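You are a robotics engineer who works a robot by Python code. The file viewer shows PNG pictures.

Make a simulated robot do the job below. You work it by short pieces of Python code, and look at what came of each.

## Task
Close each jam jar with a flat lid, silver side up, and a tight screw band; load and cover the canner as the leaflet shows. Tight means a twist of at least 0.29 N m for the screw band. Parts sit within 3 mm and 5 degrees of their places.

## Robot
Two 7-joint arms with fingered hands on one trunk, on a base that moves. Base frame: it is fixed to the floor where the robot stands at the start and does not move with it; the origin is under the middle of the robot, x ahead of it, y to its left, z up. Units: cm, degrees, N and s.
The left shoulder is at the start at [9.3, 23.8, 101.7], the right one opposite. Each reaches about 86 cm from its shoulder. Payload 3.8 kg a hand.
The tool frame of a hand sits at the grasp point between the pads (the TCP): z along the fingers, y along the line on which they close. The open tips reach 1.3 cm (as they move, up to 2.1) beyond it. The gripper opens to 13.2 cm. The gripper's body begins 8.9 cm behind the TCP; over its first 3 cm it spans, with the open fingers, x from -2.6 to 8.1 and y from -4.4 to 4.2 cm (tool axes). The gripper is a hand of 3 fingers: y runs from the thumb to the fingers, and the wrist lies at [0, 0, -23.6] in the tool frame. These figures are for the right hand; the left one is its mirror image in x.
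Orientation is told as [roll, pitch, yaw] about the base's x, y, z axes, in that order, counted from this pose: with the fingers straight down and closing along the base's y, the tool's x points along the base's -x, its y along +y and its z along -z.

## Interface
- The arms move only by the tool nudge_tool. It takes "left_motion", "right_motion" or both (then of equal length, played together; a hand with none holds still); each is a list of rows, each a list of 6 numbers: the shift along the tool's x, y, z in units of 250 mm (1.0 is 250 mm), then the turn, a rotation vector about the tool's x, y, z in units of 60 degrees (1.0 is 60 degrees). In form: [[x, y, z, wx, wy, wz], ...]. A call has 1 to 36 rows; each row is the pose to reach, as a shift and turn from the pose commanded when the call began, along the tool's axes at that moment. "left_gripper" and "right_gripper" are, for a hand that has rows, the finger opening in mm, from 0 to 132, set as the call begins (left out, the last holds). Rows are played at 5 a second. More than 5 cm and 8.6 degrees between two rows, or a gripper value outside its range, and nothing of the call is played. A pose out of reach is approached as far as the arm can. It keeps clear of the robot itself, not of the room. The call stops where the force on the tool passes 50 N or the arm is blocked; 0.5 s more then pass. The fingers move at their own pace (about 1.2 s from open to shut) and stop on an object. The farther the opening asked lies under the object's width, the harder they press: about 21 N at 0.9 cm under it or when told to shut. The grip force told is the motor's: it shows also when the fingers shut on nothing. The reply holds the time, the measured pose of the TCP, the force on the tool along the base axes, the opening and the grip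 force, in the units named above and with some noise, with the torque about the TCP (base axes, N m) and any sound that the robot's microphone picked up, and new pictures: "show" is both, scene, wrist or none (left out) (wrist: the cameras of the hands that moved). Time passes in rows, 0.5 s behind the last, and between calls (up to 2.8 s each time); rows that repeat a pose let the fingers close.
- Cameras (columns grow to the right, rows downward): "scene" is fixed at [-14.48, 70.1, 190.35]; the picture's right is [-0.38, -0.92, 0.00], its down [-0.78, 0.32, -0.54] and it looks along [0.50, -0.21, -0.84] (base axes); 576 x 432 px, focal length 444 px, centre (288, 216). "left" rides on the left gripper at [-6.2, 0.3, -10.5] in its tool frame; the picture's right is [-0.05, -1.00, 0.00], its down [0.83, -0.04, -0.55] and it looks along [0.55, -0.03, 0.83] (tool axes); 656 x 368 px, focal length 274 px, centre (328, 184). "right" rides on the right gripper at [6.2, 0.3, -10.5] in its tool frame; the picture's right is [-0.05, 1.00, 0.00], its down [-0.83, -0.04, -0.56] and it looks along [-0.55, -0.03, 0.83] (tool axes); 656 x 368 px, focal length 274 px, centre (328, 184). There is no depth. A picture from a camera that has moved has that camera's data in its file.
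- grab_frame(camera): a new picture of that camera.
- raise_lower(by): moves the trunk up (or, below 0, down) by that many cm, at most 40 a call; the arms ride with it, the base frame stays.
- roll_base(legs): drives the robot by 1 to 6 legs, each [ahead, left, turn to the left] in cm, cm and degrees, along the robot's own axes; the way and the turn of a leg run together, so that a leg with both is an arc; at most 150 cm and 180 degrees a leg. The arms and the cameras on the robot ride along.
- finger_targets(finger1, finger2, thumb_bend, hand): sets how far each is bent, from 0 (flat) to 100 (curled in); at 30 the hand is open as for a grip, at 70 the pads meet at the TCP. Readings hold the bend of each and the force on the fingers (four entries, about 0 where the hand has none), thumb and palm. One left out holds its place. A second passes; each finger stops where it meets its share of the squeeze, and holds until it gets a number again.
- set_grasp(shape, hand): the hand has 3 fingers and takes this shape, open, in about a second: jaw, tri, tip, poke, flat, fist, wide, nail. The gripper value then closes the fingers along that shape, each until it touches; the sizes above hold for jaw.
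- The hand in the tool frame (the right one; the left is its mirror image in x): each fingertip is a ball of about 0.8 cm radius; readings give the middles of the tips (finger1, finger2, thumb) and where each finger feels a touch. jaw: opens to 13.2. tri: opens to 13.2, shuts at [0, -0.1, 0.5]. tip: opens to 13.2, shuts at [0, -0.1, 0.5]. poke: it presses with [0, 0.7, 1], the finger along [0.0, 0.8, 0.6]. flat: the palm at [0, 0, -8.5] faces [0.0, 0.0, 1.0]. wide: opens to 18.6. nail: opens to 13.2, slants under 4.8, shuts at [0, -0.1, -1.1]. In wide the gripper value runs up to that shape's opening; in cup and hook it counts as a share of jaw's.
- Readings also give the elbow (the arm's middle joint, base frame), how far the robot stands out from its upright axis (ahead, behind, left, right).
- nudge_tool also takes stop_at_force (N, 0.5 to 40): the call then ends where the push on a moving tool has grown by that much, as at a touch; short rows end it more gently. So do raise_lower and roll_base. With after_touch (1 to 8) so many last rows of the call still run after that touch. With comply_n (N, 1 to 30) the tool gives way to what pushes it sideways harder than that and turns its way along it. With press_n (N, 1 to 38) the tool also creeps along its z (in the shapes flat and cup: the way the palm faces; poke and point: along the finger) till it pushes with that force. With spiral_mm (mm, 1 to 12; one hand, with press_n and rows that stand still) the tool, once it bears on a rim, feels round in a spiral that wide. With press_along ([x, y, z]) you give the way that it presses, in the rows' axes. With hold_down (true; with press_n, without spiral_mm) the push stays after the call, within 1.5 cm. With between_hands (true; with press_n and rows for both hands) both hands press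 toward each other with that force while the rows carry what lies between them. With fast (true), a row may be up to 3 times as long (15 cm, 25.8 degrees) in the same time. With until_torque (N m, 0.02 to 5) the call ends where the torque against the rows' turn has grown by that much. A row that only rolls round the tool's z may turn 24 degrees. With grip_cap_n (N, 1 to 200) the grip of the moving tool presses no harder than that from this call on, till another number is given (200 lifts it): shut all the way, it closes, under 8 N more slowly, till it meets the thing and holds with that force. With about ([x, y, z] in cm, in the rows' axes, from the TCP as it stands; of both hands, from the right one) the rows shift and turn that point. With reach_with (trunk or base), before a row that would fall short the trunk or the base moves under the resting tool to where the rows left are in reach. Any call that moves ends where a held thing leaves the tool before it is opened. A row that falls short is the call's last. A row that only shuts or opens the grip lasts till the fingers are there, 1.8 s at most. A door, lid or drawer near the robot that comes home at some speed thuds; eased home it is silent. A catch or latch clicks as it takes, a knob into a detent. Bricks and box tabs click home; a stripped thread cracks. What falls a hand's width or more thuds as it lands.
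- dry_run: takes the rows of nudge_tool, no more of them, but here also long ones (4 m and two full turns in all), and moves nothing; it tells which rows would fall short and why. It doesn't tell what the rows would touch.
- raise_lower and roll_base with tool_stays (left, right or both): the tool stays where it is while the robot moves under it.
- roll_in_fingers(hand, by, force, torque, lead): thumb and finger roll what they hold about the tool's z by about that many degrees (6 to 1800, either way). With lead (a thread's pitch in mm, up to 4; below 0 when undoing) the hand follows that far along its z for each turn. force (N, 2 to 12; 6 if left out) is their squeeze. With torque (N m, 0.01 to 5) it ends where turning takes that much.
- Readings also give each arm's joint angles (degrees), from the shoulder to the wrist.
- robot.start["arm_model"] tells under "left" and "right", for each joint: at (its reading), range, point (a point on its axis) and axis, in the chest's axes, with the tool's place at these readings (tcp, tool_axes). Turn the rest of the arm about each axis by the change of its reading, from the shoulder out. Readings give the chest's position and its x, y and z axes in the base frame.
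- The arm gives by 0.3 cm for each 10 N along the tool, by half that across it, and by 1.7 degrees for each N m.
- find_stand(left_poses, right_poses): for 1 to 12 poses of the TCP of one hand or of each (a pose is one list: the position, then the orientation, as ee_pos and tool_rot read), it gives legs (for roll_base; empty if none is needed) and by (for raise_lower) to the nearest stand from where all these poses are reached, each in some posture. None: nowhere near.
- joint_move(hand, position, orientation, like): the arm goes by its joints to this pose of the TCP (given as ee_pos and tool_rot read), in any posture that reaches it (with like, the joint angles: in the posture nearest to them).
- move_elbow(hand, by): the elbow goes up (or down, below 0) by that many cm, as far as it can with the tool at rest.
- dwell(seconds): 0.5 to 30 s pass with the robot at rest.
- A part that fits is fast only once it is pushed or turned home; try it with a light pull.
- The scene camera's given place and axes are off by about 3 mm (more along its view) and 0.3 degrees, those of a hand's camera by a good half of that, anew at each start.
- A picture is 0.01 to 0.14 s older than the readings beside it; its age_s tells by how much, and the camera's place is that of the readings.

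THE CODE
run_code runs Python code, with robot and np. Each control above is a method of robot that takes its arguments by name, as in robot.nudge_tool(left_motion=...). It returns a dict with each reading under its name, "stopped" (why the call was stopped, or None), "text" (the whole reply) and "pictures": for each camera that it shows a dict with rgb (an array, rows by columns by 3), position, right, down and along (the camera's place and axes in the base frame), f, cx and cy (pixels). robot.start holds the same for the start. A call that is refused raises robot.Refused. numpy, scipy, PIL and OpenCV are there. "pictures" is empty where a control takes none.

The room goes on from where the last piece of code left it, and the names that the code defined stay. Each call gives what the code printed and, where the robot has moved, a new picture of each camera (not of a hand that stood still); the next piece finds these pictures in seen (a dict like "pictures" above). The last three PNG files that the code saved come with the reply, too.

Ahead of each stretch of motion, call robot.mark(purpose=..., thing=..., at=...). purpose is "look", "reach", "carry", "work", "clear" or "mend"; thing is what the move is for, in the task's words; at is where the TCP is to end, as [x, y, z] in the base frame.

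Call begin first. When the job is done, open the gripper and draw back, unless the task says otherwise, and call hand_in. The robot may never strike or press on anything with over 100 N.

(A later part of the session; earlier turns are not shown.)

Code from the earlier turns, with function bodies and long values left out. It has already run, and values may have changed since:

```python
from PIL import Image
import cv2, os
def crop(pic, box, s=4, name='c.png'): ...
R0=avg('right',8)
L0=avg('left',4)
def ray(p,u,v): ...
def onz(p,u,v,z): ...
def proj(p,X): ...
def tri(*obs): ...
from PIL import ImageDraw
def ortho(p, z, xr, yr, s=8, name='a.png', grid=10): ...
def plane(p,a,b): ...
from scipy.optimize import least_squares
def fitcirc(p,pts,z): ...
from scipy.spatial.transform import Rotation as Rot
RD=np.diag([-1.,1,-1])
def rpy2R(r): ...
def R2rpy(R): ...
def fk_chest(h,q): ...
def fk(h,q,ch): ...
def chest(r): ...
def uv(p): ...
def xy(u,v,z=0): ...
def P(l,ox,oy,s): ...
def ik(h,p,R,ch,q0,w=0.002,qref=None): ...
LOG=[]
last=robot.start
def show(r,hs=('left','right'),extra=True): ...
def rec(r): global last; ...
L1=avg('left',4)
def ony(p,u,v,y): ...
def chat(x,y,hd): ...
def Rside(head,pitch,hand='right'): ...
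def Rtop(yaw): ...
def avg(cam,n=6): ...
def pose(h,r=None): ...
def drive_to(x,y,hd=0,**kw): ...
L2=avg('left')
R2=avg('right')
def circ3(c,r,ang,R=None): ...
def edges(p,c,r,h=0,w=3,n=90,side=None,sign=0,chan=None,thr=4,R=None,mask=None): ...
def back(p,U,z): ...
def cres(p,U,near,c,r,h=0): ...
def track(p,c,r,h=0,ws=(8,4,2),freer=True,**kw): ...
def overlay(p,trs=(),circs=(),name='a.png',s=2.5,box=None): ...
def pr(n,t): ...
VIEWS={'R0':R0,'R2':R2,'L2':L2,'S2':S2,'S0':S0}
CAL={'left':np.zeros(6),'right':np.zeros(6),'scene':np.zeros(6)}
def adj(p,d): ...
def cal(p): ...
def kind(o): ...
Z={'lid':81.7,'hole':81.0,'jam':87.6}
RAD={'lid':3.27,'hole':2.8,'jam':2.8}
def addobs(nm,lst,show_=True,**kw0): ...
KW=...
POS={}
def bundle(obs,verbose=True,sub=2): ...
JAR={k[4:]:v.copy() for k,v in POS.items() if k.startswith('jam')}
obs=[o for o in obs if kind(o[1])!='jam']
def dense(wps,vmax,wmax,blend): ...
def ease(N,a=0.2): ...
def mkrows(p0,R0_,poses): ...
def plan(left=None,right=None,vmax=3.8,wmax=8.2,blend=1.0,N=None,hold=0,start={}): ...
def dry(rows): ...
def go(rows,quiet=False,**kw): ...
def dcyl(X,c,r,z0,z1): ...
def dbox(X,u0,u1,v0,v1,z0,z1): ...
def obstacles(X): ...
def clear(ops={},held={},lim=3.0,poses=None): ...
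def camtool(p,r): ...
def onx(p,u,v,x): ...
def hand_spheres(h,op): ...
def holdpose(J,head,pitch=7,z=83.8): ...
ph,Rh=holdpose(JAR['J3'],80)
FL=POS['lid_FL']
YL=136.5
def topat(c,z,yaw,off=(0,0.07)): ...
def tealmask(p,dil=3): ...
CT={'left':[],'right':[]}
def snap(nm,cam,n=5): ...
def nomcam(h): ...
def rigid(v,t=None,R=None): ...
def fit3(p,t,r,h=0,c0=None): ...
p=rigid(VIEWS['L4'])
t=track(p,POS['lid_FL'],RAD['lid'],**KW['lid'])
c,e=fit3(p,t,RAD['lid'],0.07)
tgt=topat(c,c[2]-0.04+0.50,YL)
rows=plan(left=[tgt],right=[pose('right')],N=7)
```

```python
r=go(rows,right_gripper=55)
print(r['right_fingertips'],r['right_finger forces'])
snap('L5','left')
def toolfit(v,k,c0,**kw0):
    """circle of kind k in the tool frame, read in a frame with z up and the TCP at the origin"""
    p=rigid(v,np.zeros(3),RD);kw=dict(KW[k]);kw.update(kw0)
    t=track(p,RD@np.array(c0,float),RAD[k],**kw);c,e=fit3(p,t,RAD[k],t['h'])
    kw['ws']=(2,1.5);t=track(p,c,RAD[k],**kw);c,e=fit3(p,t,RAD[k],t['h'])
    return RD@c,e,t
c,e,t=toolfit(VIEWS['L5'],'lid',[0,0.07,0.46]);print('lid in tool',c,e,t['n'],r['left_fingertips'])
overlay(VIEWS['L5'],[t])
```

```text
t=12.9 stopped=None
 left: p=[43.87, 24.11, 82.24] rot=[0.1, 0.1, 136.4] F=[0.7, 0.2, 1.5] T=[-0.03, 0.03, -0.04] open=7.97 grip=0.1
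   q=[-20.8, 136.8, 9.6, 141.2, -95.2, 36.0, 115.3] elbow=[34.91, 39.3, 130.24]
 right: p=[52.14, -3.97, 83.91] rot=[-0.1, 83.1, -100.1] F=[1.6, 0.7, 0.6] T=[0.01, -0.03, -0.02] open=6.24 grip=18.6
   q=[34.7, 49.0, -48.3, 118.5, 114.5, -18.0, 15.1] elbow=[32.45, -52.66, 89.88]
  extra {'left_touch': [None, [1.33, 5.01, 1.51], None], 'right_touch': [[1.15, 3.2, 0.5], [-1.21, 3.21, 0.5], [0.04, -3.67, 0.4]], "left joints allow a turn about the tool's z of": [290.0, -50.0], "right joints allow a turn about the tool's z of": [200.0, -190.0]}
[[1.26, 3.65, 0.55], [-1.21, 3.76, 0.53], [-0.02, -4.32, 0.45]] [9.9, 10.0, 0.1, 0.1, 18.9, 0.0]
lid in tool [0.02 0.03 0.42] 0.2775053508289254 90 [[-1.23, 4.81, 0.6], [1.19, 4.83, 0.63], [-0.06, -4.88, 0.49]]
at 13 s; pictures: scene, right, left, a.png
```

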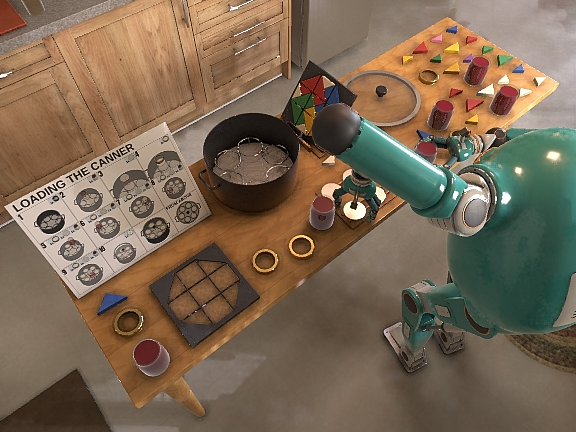

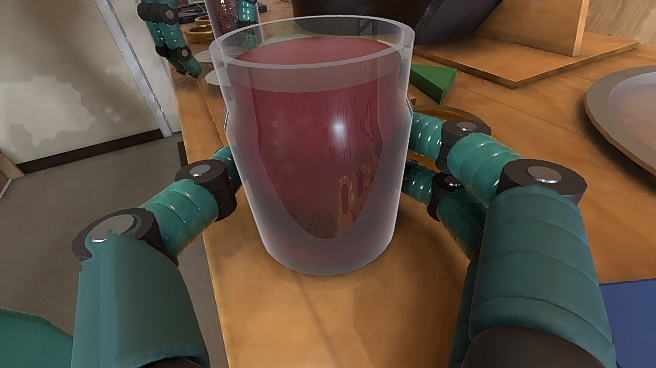

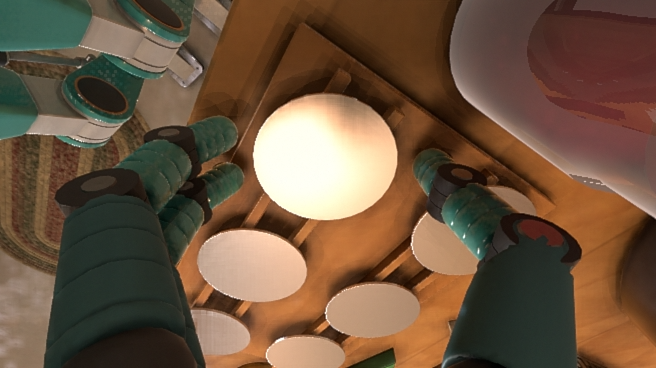

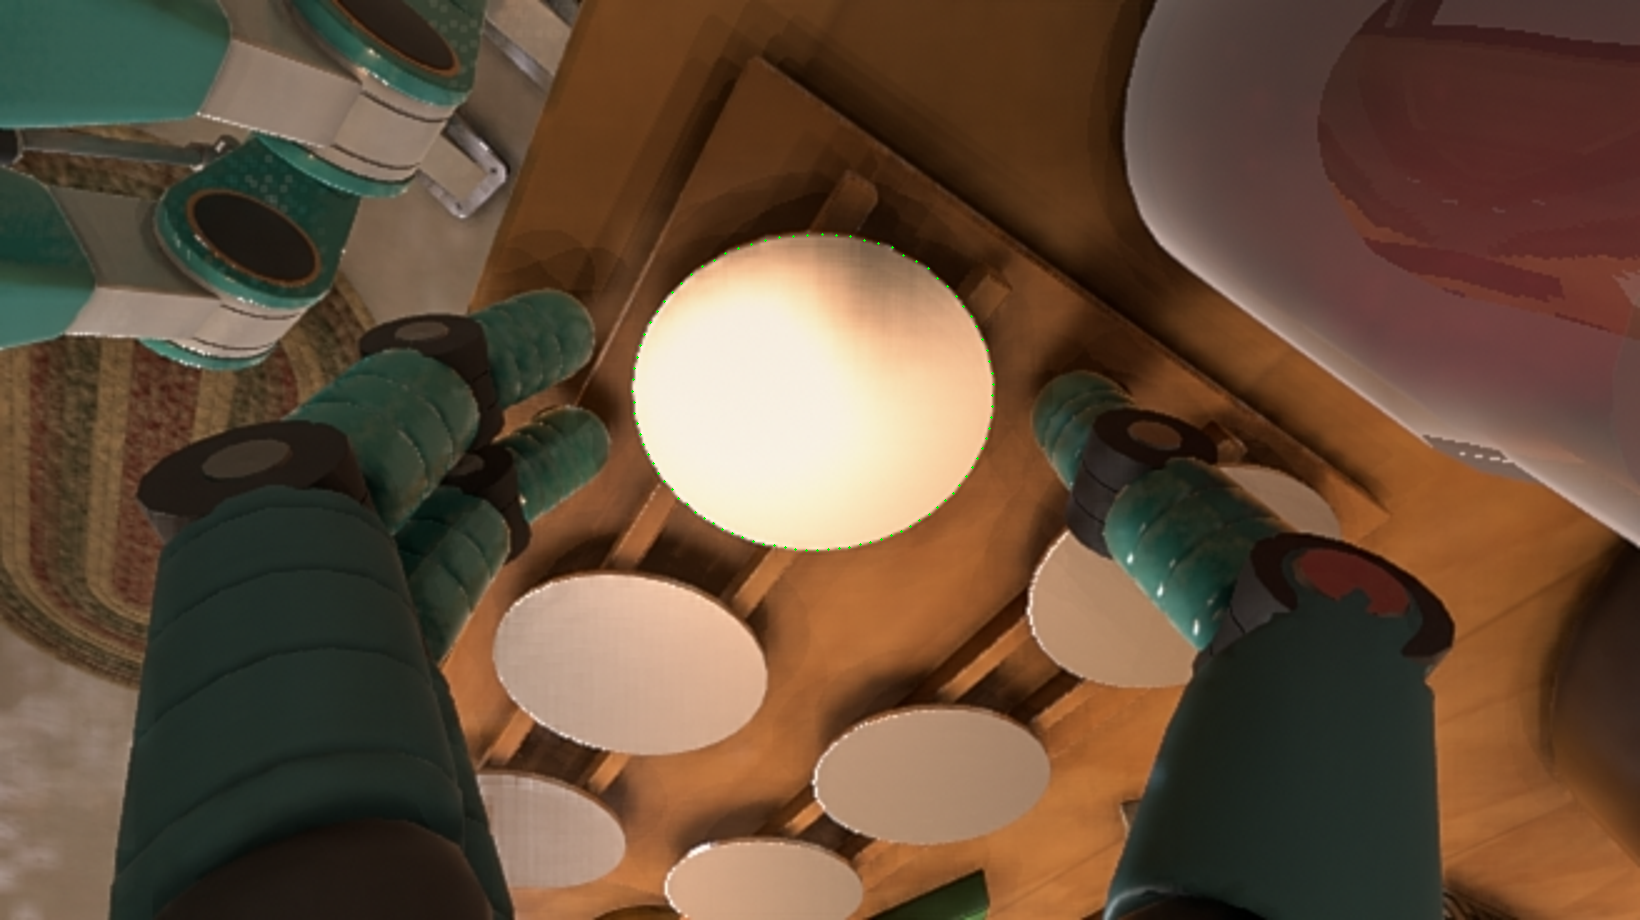

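```python
def rel(h,dlist,**kw):
    """rows from shifts (cm) and turns (deg) in the tool's own axes"""
    rows=[[float(x) for x in np.r_[np.array(d[:3])/25,np.array(d[3:] if len(d)>3 else [0,0,0])/60]] for d in dlist]
    return go({h+'_motion':rows},**kw)
r=rel('left',[[0,0,-0.11]]*5,left_gripper=50,grip_cap_n=7)
print(r['left_fingertips'],r['left_finger forces'])
snap('L6','left')
c,e,t=toolfit(VIEWS['L6'],'lid',[0,0.0,0.5]);print('lid in tool',c,e,t['n'])
```

```text
t=14.0 stopped=None
 left: p=[43.9, 24.09, 82.28] rot=[0.1, 0.1, 136.4] F=[-0.7, 0.2, -1.2] T=[-0.04, -0.02, -0.02] open=5.84 grip=6.5
   q=[-20.8, 135.2, 10.6, 141.3, -95.0, 37.8, 114.7] elbow=[34.65, 39.87, 129.59]
  extra {'left_mean force': [-0.01, 0.14, -0.2], 'left_touch': [[-0.93, 3.18, 0.42], [1.06, 3.21, 0.37], [-0.03, -3.09, 0.44]], 'right_mean force': [1.14, 0.93, 0.81], 'right_touch': [[1.05, 3.3, 0.51], [-1.2, 3.28, 0.52], [-0.04, -3.71, 0.36]], "left joints allow a turn about the tool's z of": [290.0, -60.0]}
[[-1.18, 3.76, 0.45], [1.28, 3.79, 0.48], [-0.03, -3.82, 0.37]] [2.9, 3.0, 0.0, 0.0, 5.7, 0.0]
lid in tool [0.01 0.1  0.35] 0.2820796299185794 79
at 14 s; pictures: scene, left
```

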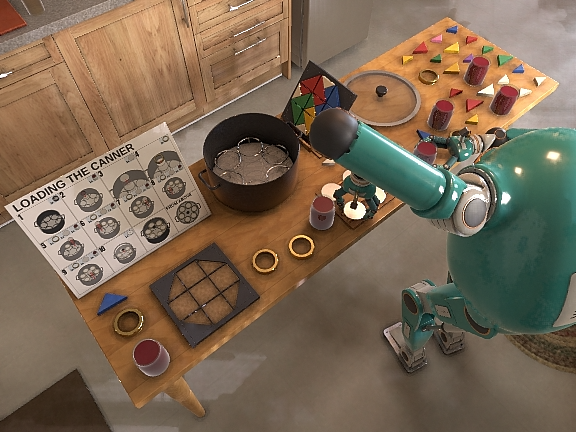

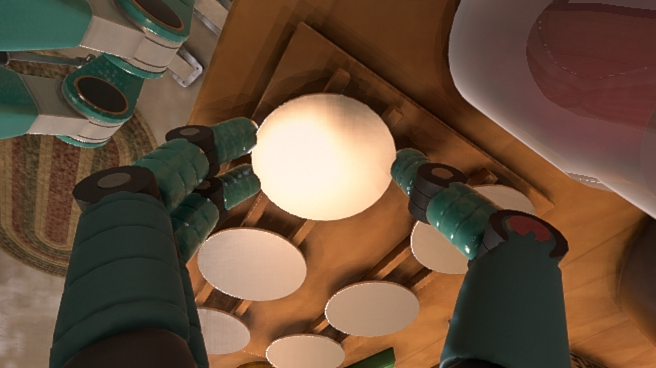

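```python
LIDC=np.array([0.02,0.08,0.39])
JAR['J3'][:2]+=[-0.28,0.05]
def lidsph(c): return np.array([[c[0]+2.9*np.cos(a),c[1]+2.9*np.sin(a),c[2],0.35] for a in np.arange(12)*np.pi/6])
p0,R0t=pose('left');J=JAR['J3']
tg=topat(J,93.7,100,LIDC[:2])
robot.mark(purpose='carry',thing='flat lid',at=[float(J[0]),float(J[1]),89.3])
rows=plan(left=[(p0+[0,0,4],R0t),(p0+[2.5,-7,11],Rtop(127)),tg],blend=0.8,vmax=3.2);clear(held={'left':lidsph(LIDC)});dry(rows)
```

```text
clear left {'table': (2.2, 1), 'rack': (0.1, 1), 'J2': (1.4, 1)}
 hands apart 5.5 14
14 rows: left hand would fall short: row 10, 11, 12, 13, 14 (row 10: joint 2 at its end (1 is at the shoulder); short by 1.7 cm and 2.0 degrees; another posture of the arm reaches the last pose; with reach_with the robot looks for a place from which the rows are in reach)
left fingertips at the last pose, as now bent (base frame): [[48.0, -2.9, 93.3], [48.4, -5.3, 93.3], [55.7, -2.8, 93.4]]
at 14 s; pictures: scene
```

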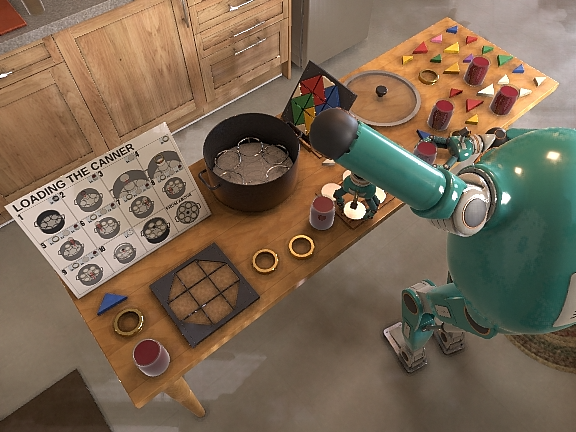

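```python
ch=chest(last);q0=np.array(last['left_joint angles'])
pl=p0+[0,-1,13]
qa,e=ik('left',pl,R0t,ch,q0);print('lifted',qa,e)
tgh=topat(J,96,100,LIDC[:2])
for ref in ([100,70,-60,110,-85,95,60],[80,70,-40,110,-100,95,60],[60,75,-20,110,-110,85,60],[120,65,-80,110,-70,95,60]):
    qb,e=ik('left',*tgh,ch,np.array(ref,float));print(qb.round(),round(e,3),fk('left',qb,ch)[2][3])
    for s in np.linspace(0,1,9):
        p,R,pts,_=fk('left',qa+(qb-qa)*s,ch);print('   ',p,round(np.degrees(np.arccos(-R[2,2]))),pts[3])
```

```text
lifted [ 23.69 147.   -10.08 144.   -51.    45.7   83.67] 0.17930020405347036
[108.  46. -66. 121. -82.  94. 109.] 0.001 [ 53.61  26.2  116.96]
    [44.01 23.11 95.3 ] 1 [ 24.92  35.12 138.46]
    [46.06 22.76 96.01] 8 [ 23.47  40.78 133.76]
    [47.91 21.34 95.95] 15 [ 24.35  44.89 128.05]
    [49.64 18.67 95.51] 20 [ 27.54  47.04 122.33]
    [51.12 14.85 95.08] 22 [ 32.58  46.97 117.56]
    [52.14 10.23 94.89] 22 [ 38.7   44.61 114.45]
    [52.54  5.31 95.02] 19 [ 44.91  40.11 113.38]
    [52.39  0.6  95.4 ] 11 [ 50.17  33.8  114.35]
    [51.94 -3.54 96.  ] 1 [ 53.61  26.2  116.96]
[ 97.  40. -53. 121. -87. 107. 110.] 0.001 [ 54.02  24.95 110.77]
    [44.01 23.11 95.3 ] 1 [ 24.92  35.12 138.46]
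    [45.69 22.83 95.78] 7 [ 23.87  40.96 133.5 ]
    [47.3  21.65 95.51] 13 [ 24.95  45.14 127.46]
    [48.92 19.35 94.85] 17 [ 28.15  47.25 121.27]
    [50.47 15.93 94.21] 19 [ 33.08  47.03 115.8 ]
    [51.72 11.57 93.9 ] 19 [ 39.05  44.43 111.76]
    [52.47  6.63 94.09] 16 [ 45.14  39.62 109.59]
    [52.56  1.48 94.81] 10 [ 50.42  32.95 109.35]
    [51.94 -3.54 96.  ] 1 [ 54.02  24.95 110.77]
[ 92.  36. -47. 121. -90. 114. 110.] 0.001 [ 53.88  23.71 107.45]
    [44.01 23.11 95.3 ] 1 [ 24.92  35.12 138.46]
    [45.5  22.86 95.65] 6 [ 24.08  41.12 133.3 ]
    [46.99 21.79 95.25] 12 [ 25.29  45.34 127.01]
    [48.58 19.65 94.48] 16 [ 28.53  47.39 120.47]
    [50.17 16.39 93.73] 18 [ 33.43  47.   114.59]
    [51.54 12.14 93.35] 18 [ 39.31  44.16 110.06]
    [52.44  7.17 93.58] 15 [ 45.29  39.04 107.35]
    [52.63  1.83 94.47] 9 [ 50.42  32.03 106.55]
    [51.94 -3.54 96.  ] 1 [ 53.88  23.71 107.45]
[121.  50. -82. 122. -76.  81. 106.] 0.001 [ 52.3   26.11 123.5 ]
    [44.01 23.11 95.3 ] 1 [ 24.92  35.12 138.46]
    [46.47 22.62 96.25] 9 [ 23.04  40.73 133.86]
    [48.6  20.83 96.41] 18 [ 23.8   44.81 128.27]
    [50.47 17.61 96.2 ] 24 [ 27.11  46.94 122.89]
    [51.85 13.2  96.01] 27 [ 32.42  46.81 118.79]
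    [52.51  8.18 95.97] 27 [ 38.74  44.39 116.71]
    [52.44  3.3  95.99] 22 [ 44.89  39.85 117.  ]
    [52.03 -0.74 95.95] 13 [ 49.71  33.58 119.46]
    [51.94 -3.54 96.  ] 1 [ 52.3   26.11 123.5 ]
at 14 s; pictures: none, as the robot has not moved
```

```python
rows=plan(left=[(p0+[0,0,3],R0t),(p0+[1.5,-1.5,9.5],Rtop(131))],blend=0.6,vmax=2.2);r=dry(rows)
if 'every row is in reach' in r['text']:
    r=go(rows);print(r['left_finger forces'])
    qa=np.array(r['left_joint angles']);ch=chest(r)
    qb,e=ik('left',*tgh,ch,np.array([110,46,-68,121,-82,92,109.]))
    ps=[fk('left',qa+(qb-qa)*s,ch)[:2] for s in np.linspace(0,1,15)]
    print(qb,[p.round(1).tolist() for p,R in ps[::2]]);clear(held={'left':lidsph(LIDC)},poses={'left':ps},lim=6)
```

```text
6 rows: every row is in reach
left fingertips at the last pose, as now bent (base frame): [[41.7, 21.1, 91.4], [43.3, 19.2, 91.4], [48.2, 25.2, 91.6]]
t=15.9 stopped=stopped in row 6 (left hand): the held thing left the tool; the commanded pose is now the measured one
 left: p=[45.29, 22.71, 91.64] rot=[-0.1, 0.0, 131.6] F=[-0.5, -0.7, 0.3] T=[-0.03, -0.03, -0.02] open=4.95 grip=0.2
   q=[4.4, 124.3, 11.7, 142.2, -73.8, 60.9, 98.9] elbow=[28.56, 42.87, 129.04]
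  extra {'right_touch': [[1.1, 3.22, 0.61], [-1.23, 3.28, 0.51], [-0.03, -3.64, 0.39]], "left joints allow a turn about the tool's z of": [270.0, -80.0], 'heard': 'thud', 'stopped in row 6 (left hand)': 'the held thing left the tool; the commanded pose is now the measured one'}
[0.0, 0.1, 0.0, 0.0, 0.0, 0.0]
[109.14  47.05 -68.26 121.44 -80.82  92.42 108.6 ] [[45.4, 22.7, 91.6], [48.0, 22.7, 92.4], [50.2, 20.6, 92.5], [52.1, 16.4, 92.6], [53.2, 10.8, 93.1], [53.3, 5.0, 94.0], [52.7, -0.0, 95.0], [51.9, -3.5, 96.0]]
 clear left {'J2': (4.9, 2), 'J3': (4.5, 13)}
 hands apart 6.4 15
at 16 s; pictures: scene, left
```

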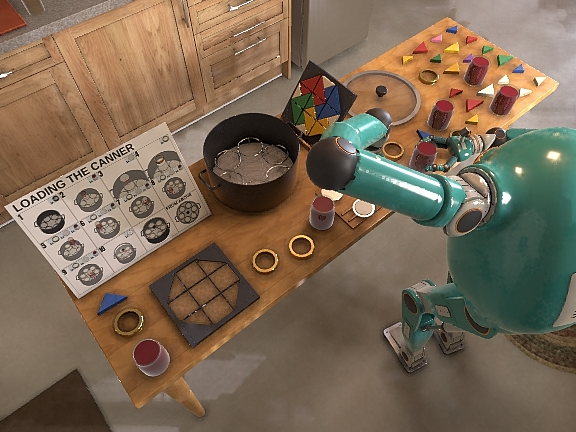

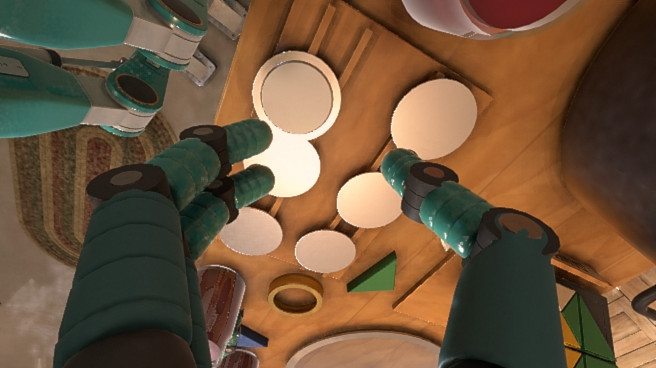

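```python
snap('L7','left',8);snap('R7','right',8);snap('S7','scene',8)
crop(VIEWS['L7'],(200,0,500,280),4.5,'a.png');crop(VIEWS['R7'],(120,0,280,140),8,'b.png');crop(VIEWS['S7'],(300,160,410,245),10,'c.png')
```

```text
at 16 s; pictures: a.png, b.png, c.png
```

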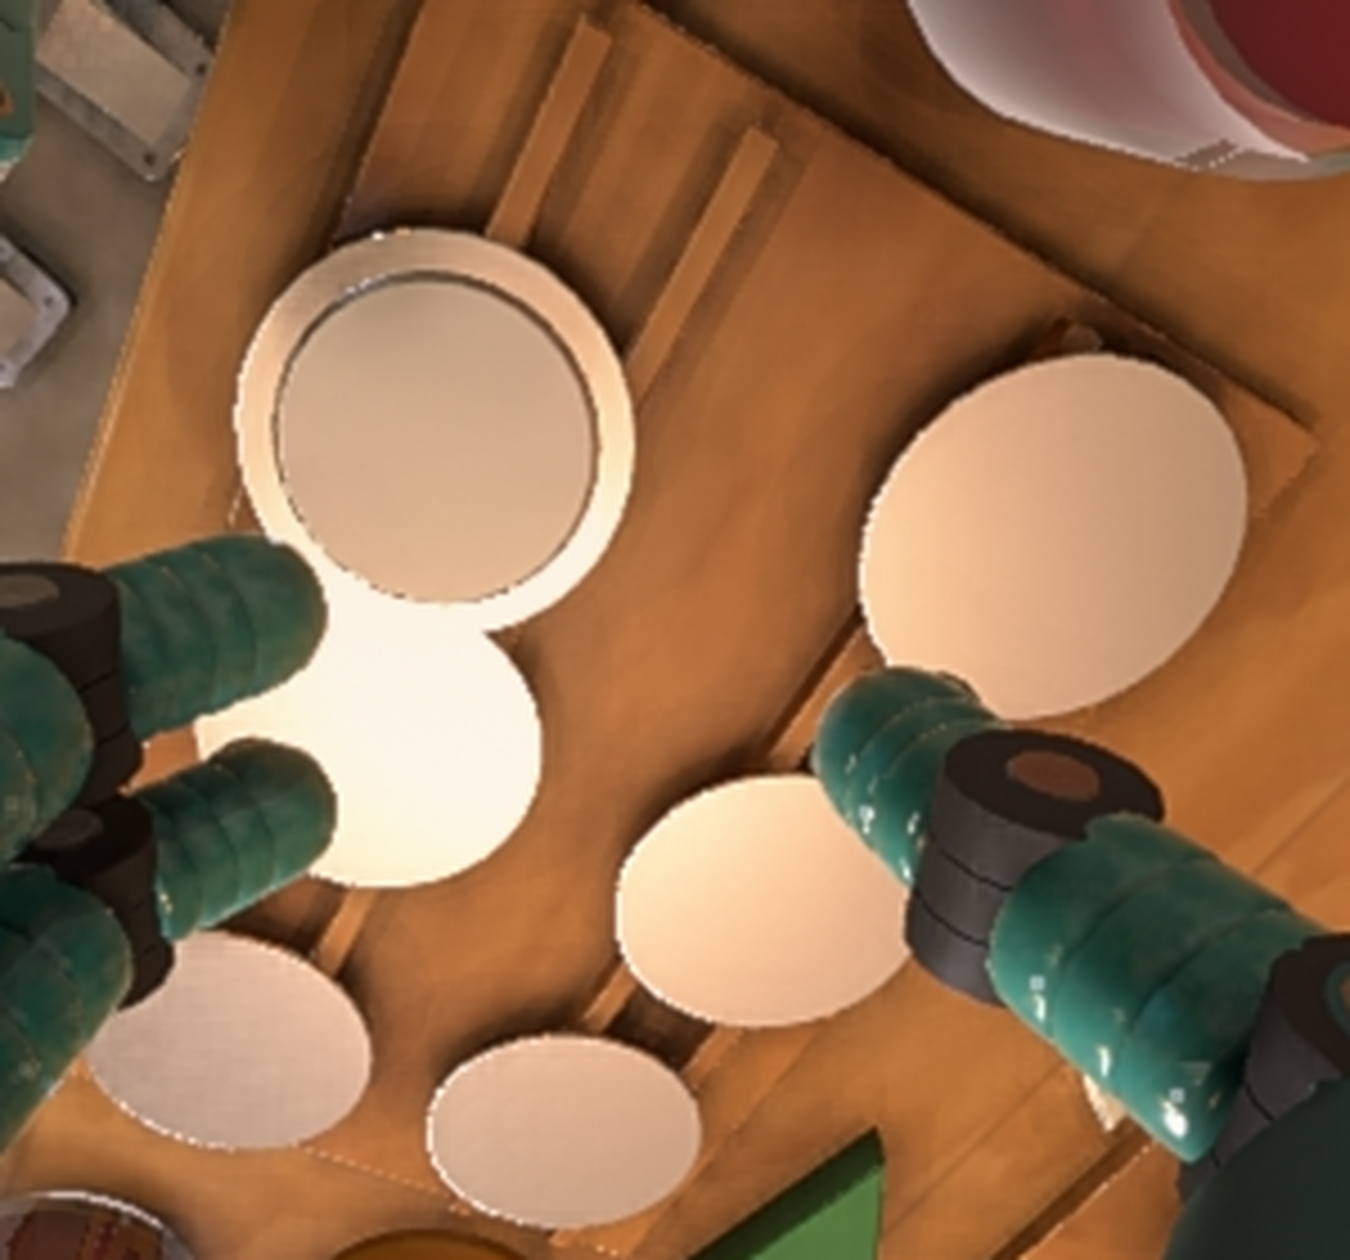

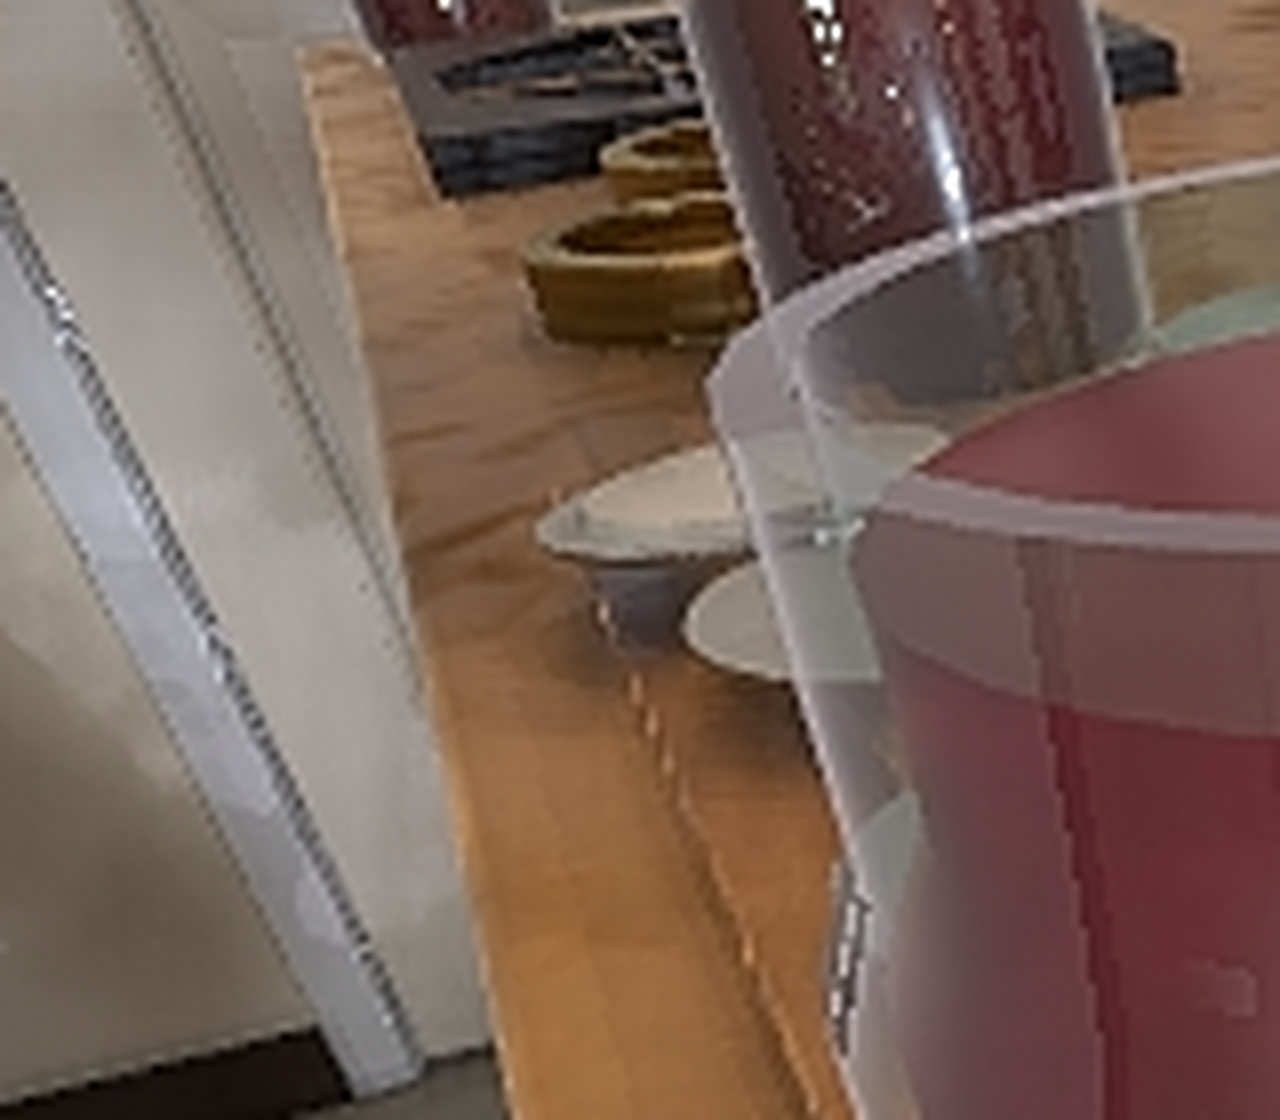

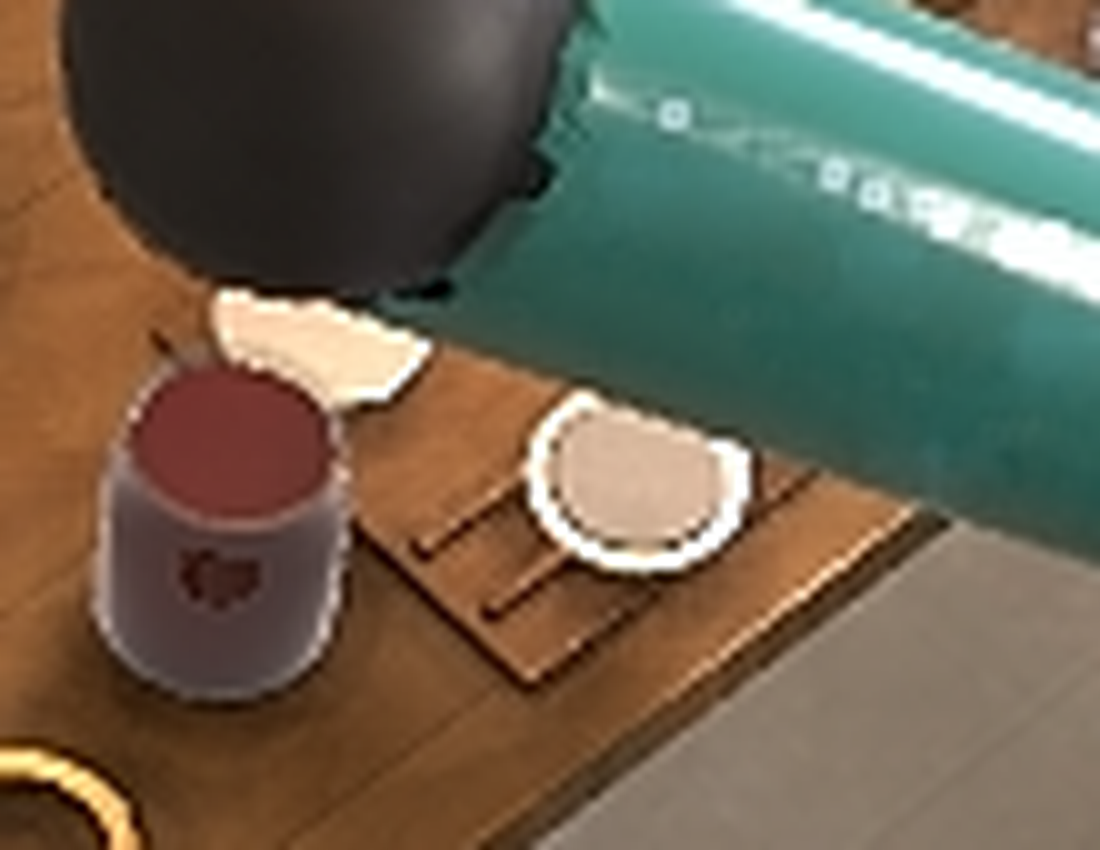

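```python
def cres3(p,U,c,n,r):
    D=p['along']+np.outer((U[:,0]-p['cx'])/p['f'],p['right'])+np.outer((U[:,1]-p['cy'])/p['f'],p['down'])
    t=((c-p['position'])@n)/(D@n);X=p['position']+D*t[:,None]
    return (np.linalg.norm(X-c,axis=1)-r)*p['f']/t
def nrm(a): 
    n=np.array([a[0],a[1],1.]);return n/np.linalg.norm(n)
def Rn(n):
    v=np.cross([0,0,1.],n);s=np.linalg.norm(v);return Rot.from_rotvec(v/max(s,1e-9)*np.arcsin(min(s,1))).as_matrix()
def track5(p,c,r,n=(0,0,1),ws=(6,3,2,1.5),**kw):
    x=np.r_[c,n[0]/n[2],n[1]/n[2]].astype(float)
    if 'mask' not in kw: kw['mask']=tealmask(p)
    for w in ws:
        U,nr=edges(p,x[:3],r,0,w,R=Rn(nrm(x[3:])),**kw)
        s=least_squares(lambda q:np.r_[cres3(p,U,q[:3],nrm(q[3:]),r),0.3*q[3:]],x,loss='cauchy',f_scale=0.4 if w<=3 else 1.5);x=s.x
    ok=np.abs(s.fun[:-2])<1
    return dict(c=x[:3],n_=nrm(x[3:]),r=r,U=U[ok],near=nr[ok],n=int(ok.sum()),rms=float(np.std(s.fun[:-2][ok])),h=0)
p=rigid(VIEWS['L7'])
tf=track5(p,onz(p,297,96,81.9),3.255,chan=(-0.3,0,1),sign=-1,n=(0,0,1));pr('flipped',tf);print(tf['n_'],uv(tf['c']))
trs=[tf]
for k in('lid_FM','lid_BL','lid_BM','lid_BR','lid_FR'):
    t=track(p,POS[k],3.255,freer=False,**KW['lid']);pr(k,t);print('   moved',t['c']-POS[k]);trs.append(t)
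pl=P([(275,420),(300,335),(360,285),(430,272),(520,300),(580,370),(598,450),(575,540),(510,592),(445,603),(360,575),(300,510)],200,0,4.5)
for dz in(.2,.4,.6): print(dz,fitcirc(p,pl,tf['c'][2]+dz))
print('rail ends',[uv(onz(p,200+x/4.5,y/4.5,81.45)) for x,y in[(585,15),(612,38),(752,126),(777,150)]])
overlay(p,trs,box=(200,0,500,280),s=4.5)
pR=rigid(VIEWS['R7'])
Rr=Rn(tf['n_'])
im=Image.fromarray(VIEWS['R7']['rgb'].astype(np.uint8)).crop((160,30,260,110)).resize((1200,960),Image.BICUBIC);d=ImageDraw.Draw(im)
for c,RR in((tf['c'],Rr),(trs[1]['c'],np.eye(3))):
    for q in (proj(pR,circ3(c,3.255,np.arange(60)*np.pi/30,RR))-[160,30])*12: d.ellipse([q[0]-2,q[1]-2,q[0]+2,q[1]+2],fill=(0,120,255))
im.save('b.png')
```

```text
flipped (array([43.6, 21.3, 81.8]), 3.255, 74, 0.2)
[-0.03  0.06  1.  ] [47.86  8.04]
lid_FM (array([46.38, 16.15, 81.87]), 3.255, 44, 0.2)
   moved [-0.16  0.07  0.  ]
lid_BL (array([52.29, 27.32, 81.87]), 3.255, 79, 0.14)
   moved [-0.18  0.05  0.  ]
lid_BM (array([54.75, 18.94, 81.87]), 3.255, 65, 0.2)
   moved [-0.18  0.08  0.  ]
lid_BR (array([56.38, 11.07, 81.87]), 3.255, 90, 0.18)
   moved [-0.18  0.1   0.  ]
lid_FR (array([48.98,  7.84, 81.87]), 3.255, 64, 0.24)
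   moved [-0.16  0.09  0.  ]
0.2 (array([43.61, 21.39,  2.65]), np.float64(0.03992468206699697))
0.4 (array([43.58, 21.44,  2.62]), np.float64(0.03952771349008622))
0.6 (array([43.56, 21.5 ,  2.6 ]), np.float64(0.039130744913176266))
rail ends [array([47.22, 14.43]), array([47.68, 14.37]), array([50.01, 14.37]), array([50.5 , 14.28])]
at 16 s; pictures: a.png, b.png
```

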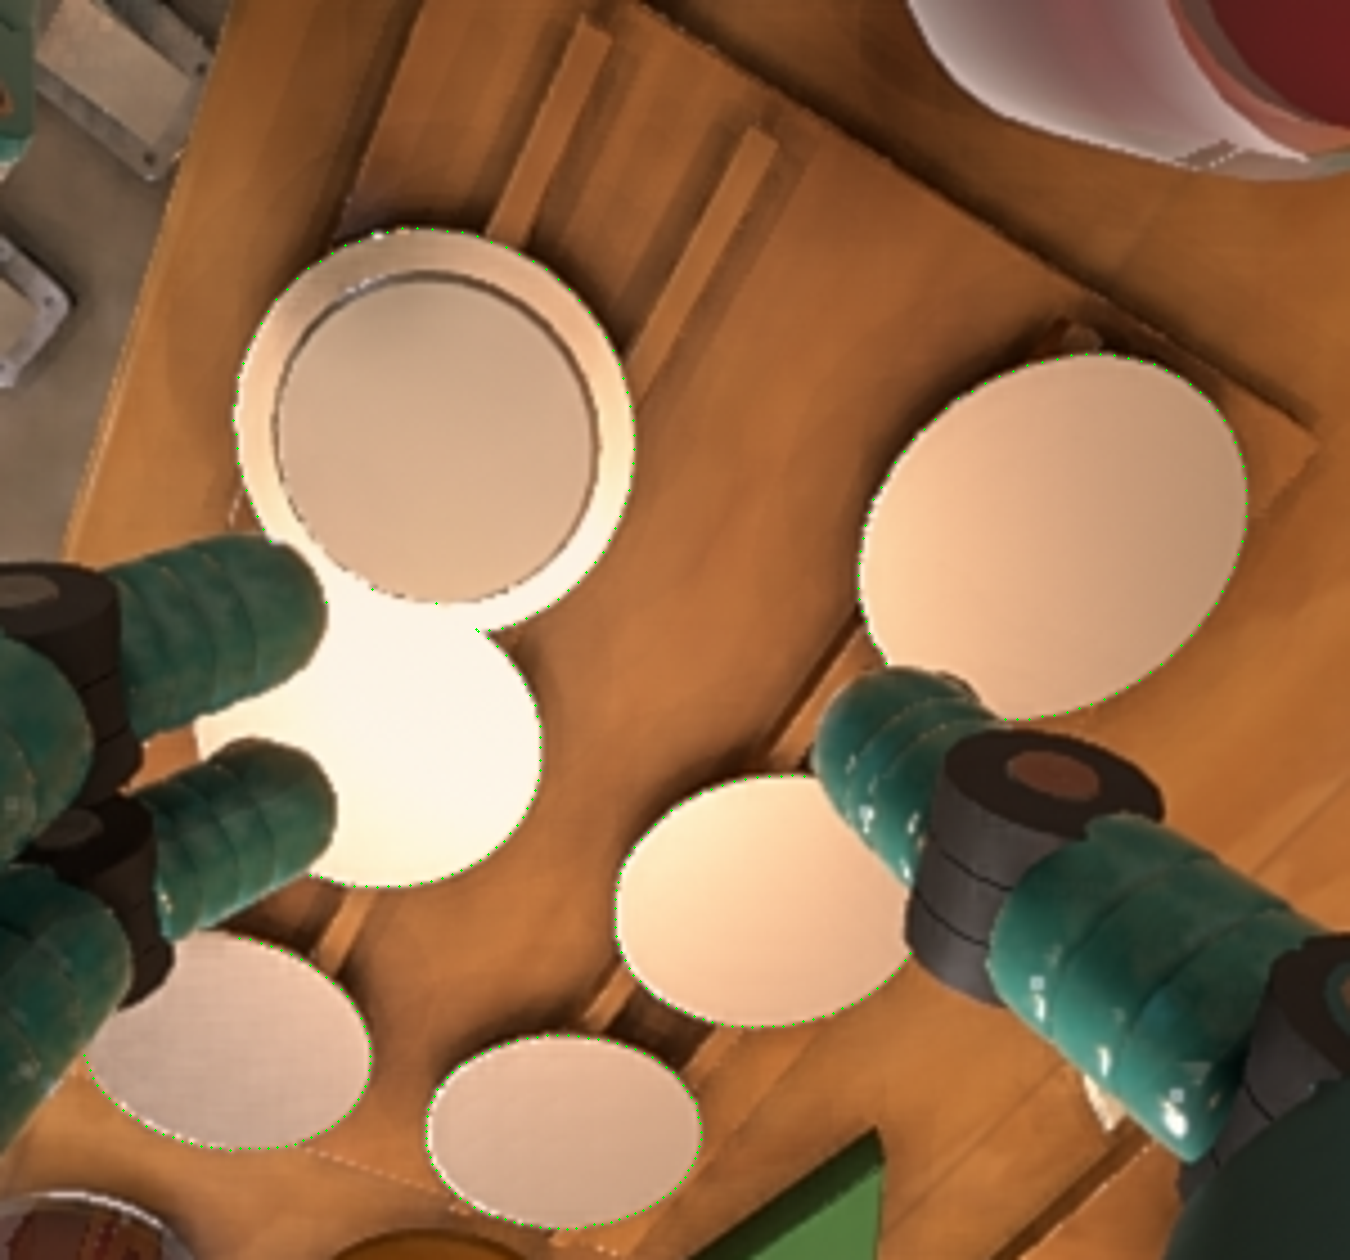

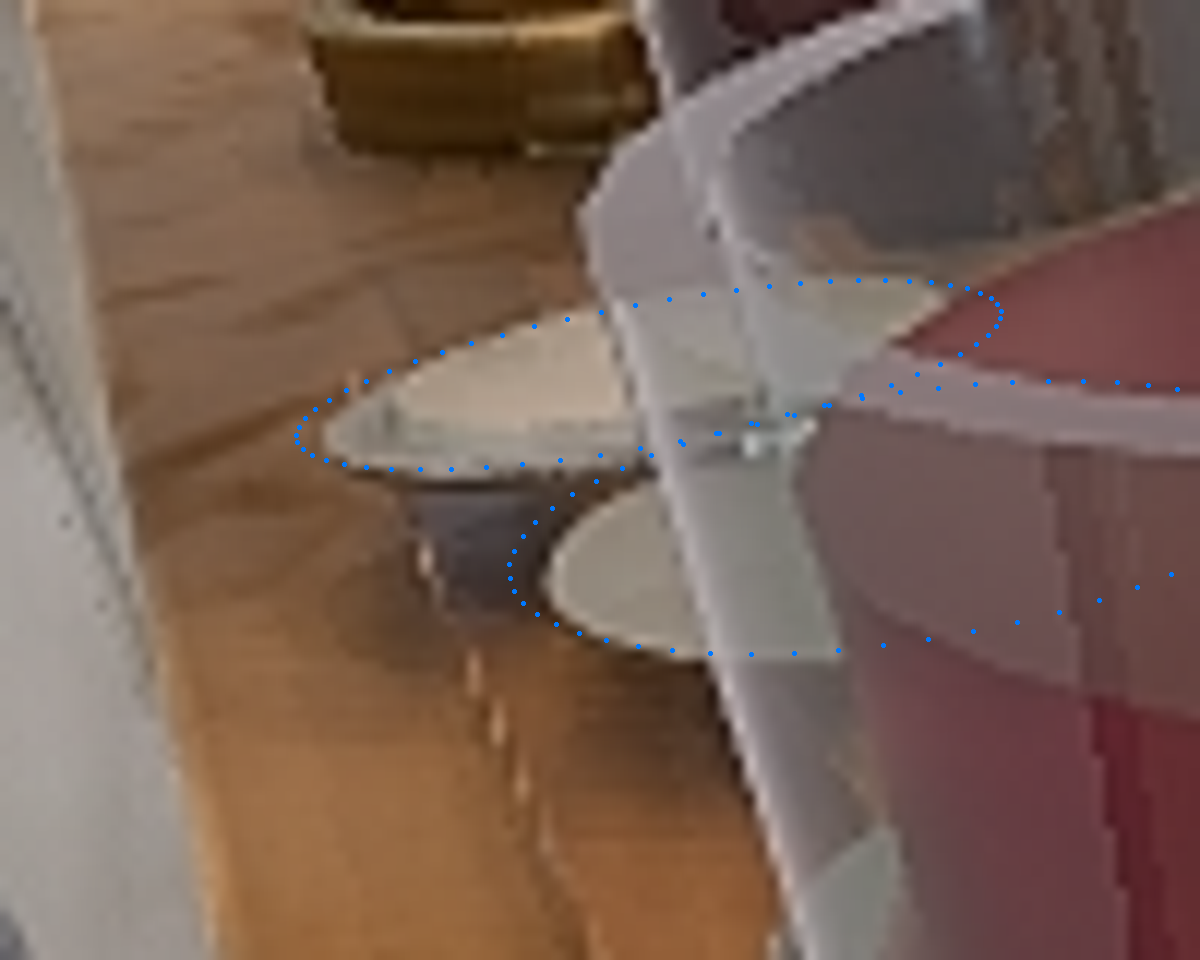

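```python
for l in LOG[-4:]: print(l['time_s'],l['left_finger forces'],l['left_bend'],l['left_fingertips'])
POS['lid_FL']=tf['c']+[0.17,-0.08,0]
ch=chest(last);qa=np.array(last['left_joint angles'])
FR=POS['lid_FR'];tg=topat(FR,89.5,82)
for ref in ([100,70,-60,125,-85,85,80],[85,60,-50,125,-90,95,80]):
    qb,e=ik('left',*tg,ch,np.array(ref,float));print(qb.round(),round(e,3),fk('left',qb,ch)[2][3])
    ps=[fk('left',qa+(qb-qa)*s,ch)[:2] for s in np.linspace(0,1,15)]
    print([p.round(1).tolist()+[round(np.degrees(np.arccos(-R[2,2])))] for p,R in ps[::2]]);clear(poses={'left':ps},lim=6)
    print(' at the lid',ik('left',*topat(FR,82.1,82),ch,qb)[0].round())
```

```text
11.0 [0.0, 0.0, 0.1, 0.0, 0.1, 0.0] [46.0, 46.0, 47.0] [[-1.23, 4.81, 0.6], [1.19, 4.83, 0.63], [-0.06, -4.88, 0.49]]
12.9 [0.0, 1.1, 0.0, 0.0, 0.1, 0.0] [46.0, 46.0, 47.0] [[-1.23, 4.81, 0.6], [1.19, 4.83, 0.63], [-0.06, -4.88, 0.49]]
14.0 [2.9, 3.0, 0.0, 0.0, 5.7, 0.0] [52.0, 52.0, 53.0] [[-1.18, 3.76, 0.45], [1.28, 3.79, 0.48], [-0.03, -3.82, 0.37]]
15.9 [0.0, 0.1, 0.0, 0.0, 0.0, 0.0] [55.0, 55.0, 55.0] [[-1.22, 3.2, 0.51], [1.13, 3.19, 0.5], [0.0, -3.36, 0.45]]
[ 94.  67. -68. 138. -90.  88.  84.] 0.0 [ 47.39  37.56 114.3 ]
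[[45.4, 22.7, 91.6, 0], [46.4, 23.3, 91.6, 4], [47.2, 22.3, 91.0, 8], [47.9, 19.9, 90.2, 11], [48.5, 16.6, 89.5, 12], [48.8, 13.1, 89.2, 11], [49.0, 9.9, 89.2, 7], [49.2, 7.7, 89.5, 0]]
 clear left {'rack': (5.6, 11), 'J2': (4.9, 3)}
 hands apart 9.7 15
 at the lid [  86.   64.  -75.  136. -104.   84.   84.]
[ 82.  62. -54. 138. -92.  98.  84.] 0.0 [ 47.26  37.29 108.96]
[[45.4, 22.7, 91.6, 0], [46.2, 23.5, 91.6, 3], [46.8, 22.8, 90.9, 6], [47.4, 20.8, 90.0, 9], [48.1, 17.8, 89.2, 10], [48.6, 14.3, 88.9, 9], [48.9, 10.8, 89.0, 6], [49.2, 7.7, 89.5, 0]]
 clear left {'rack': (5.3, 11), 'J2': (4.6, 3)}
 hands apart 9.7 15
 at the lid [  74.   60.  -61.  136. -106.   93.   81.]
at 16 s; pictures: none, as the robot has not moved
```

```python
robot.mark(purpose='mend',thing='flat lid',at=[float(FR[0]),float(FR[1]),82.1])
r=rec(robot.joint_move(hand='left',position=[float(x) for x in tg[0]],orientation=[0,0,82.0],like=[94,67,-68,138,-90,88,84]));show(r)
snap('L8','left')
addobs('L8',{k:POS[k] for k in('lid_FR','lid_BR','hole_B4')})
```

```text
t=19.6 stopped=None
 left: p=[49.11, 7.72, 89.43] rot=[0.1, 0.0, 82.2] F=[-0.2, -0.1, 0.2] T=[0.02, -0.01, 0.01] open=4.95 grip=0.0
   q=[94.5, 67.4, -68.7, 138.2, -89.6, 87.4, 84.1] elbow=[47.28, 37.74, 114.73]
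 right: p=[52.13, -4.02, 83.91] rot=[-0.1, 83.0, -100.1] F=[0.3, -0.2, 0.1] T=[0.0, 0.03, -0.03] open=6.24 grip=17.2
   q=[35.0, 49.4, -48.5, 118.8, 114.8, -17.7, 15.0] elbow=[32.82, -52.33, 90.12]
 base=[16.21, -7.39, 0.1] chest=[18.41, -7.29, 112.8] pitch=20.2
L8 lid_FR (array([49.23,  7.79, 81.87]), 3.257, 90, 0.15)
L8 lid_BR (array([56.67, 11.01, 81.87]), 3.255, 68, 0.11)
L8 hole_B4 (array([60.47,  1.57, 81.37]), 2.779, 55, 0.16)
at 20 s; pictures: scene, left, L8.png
```

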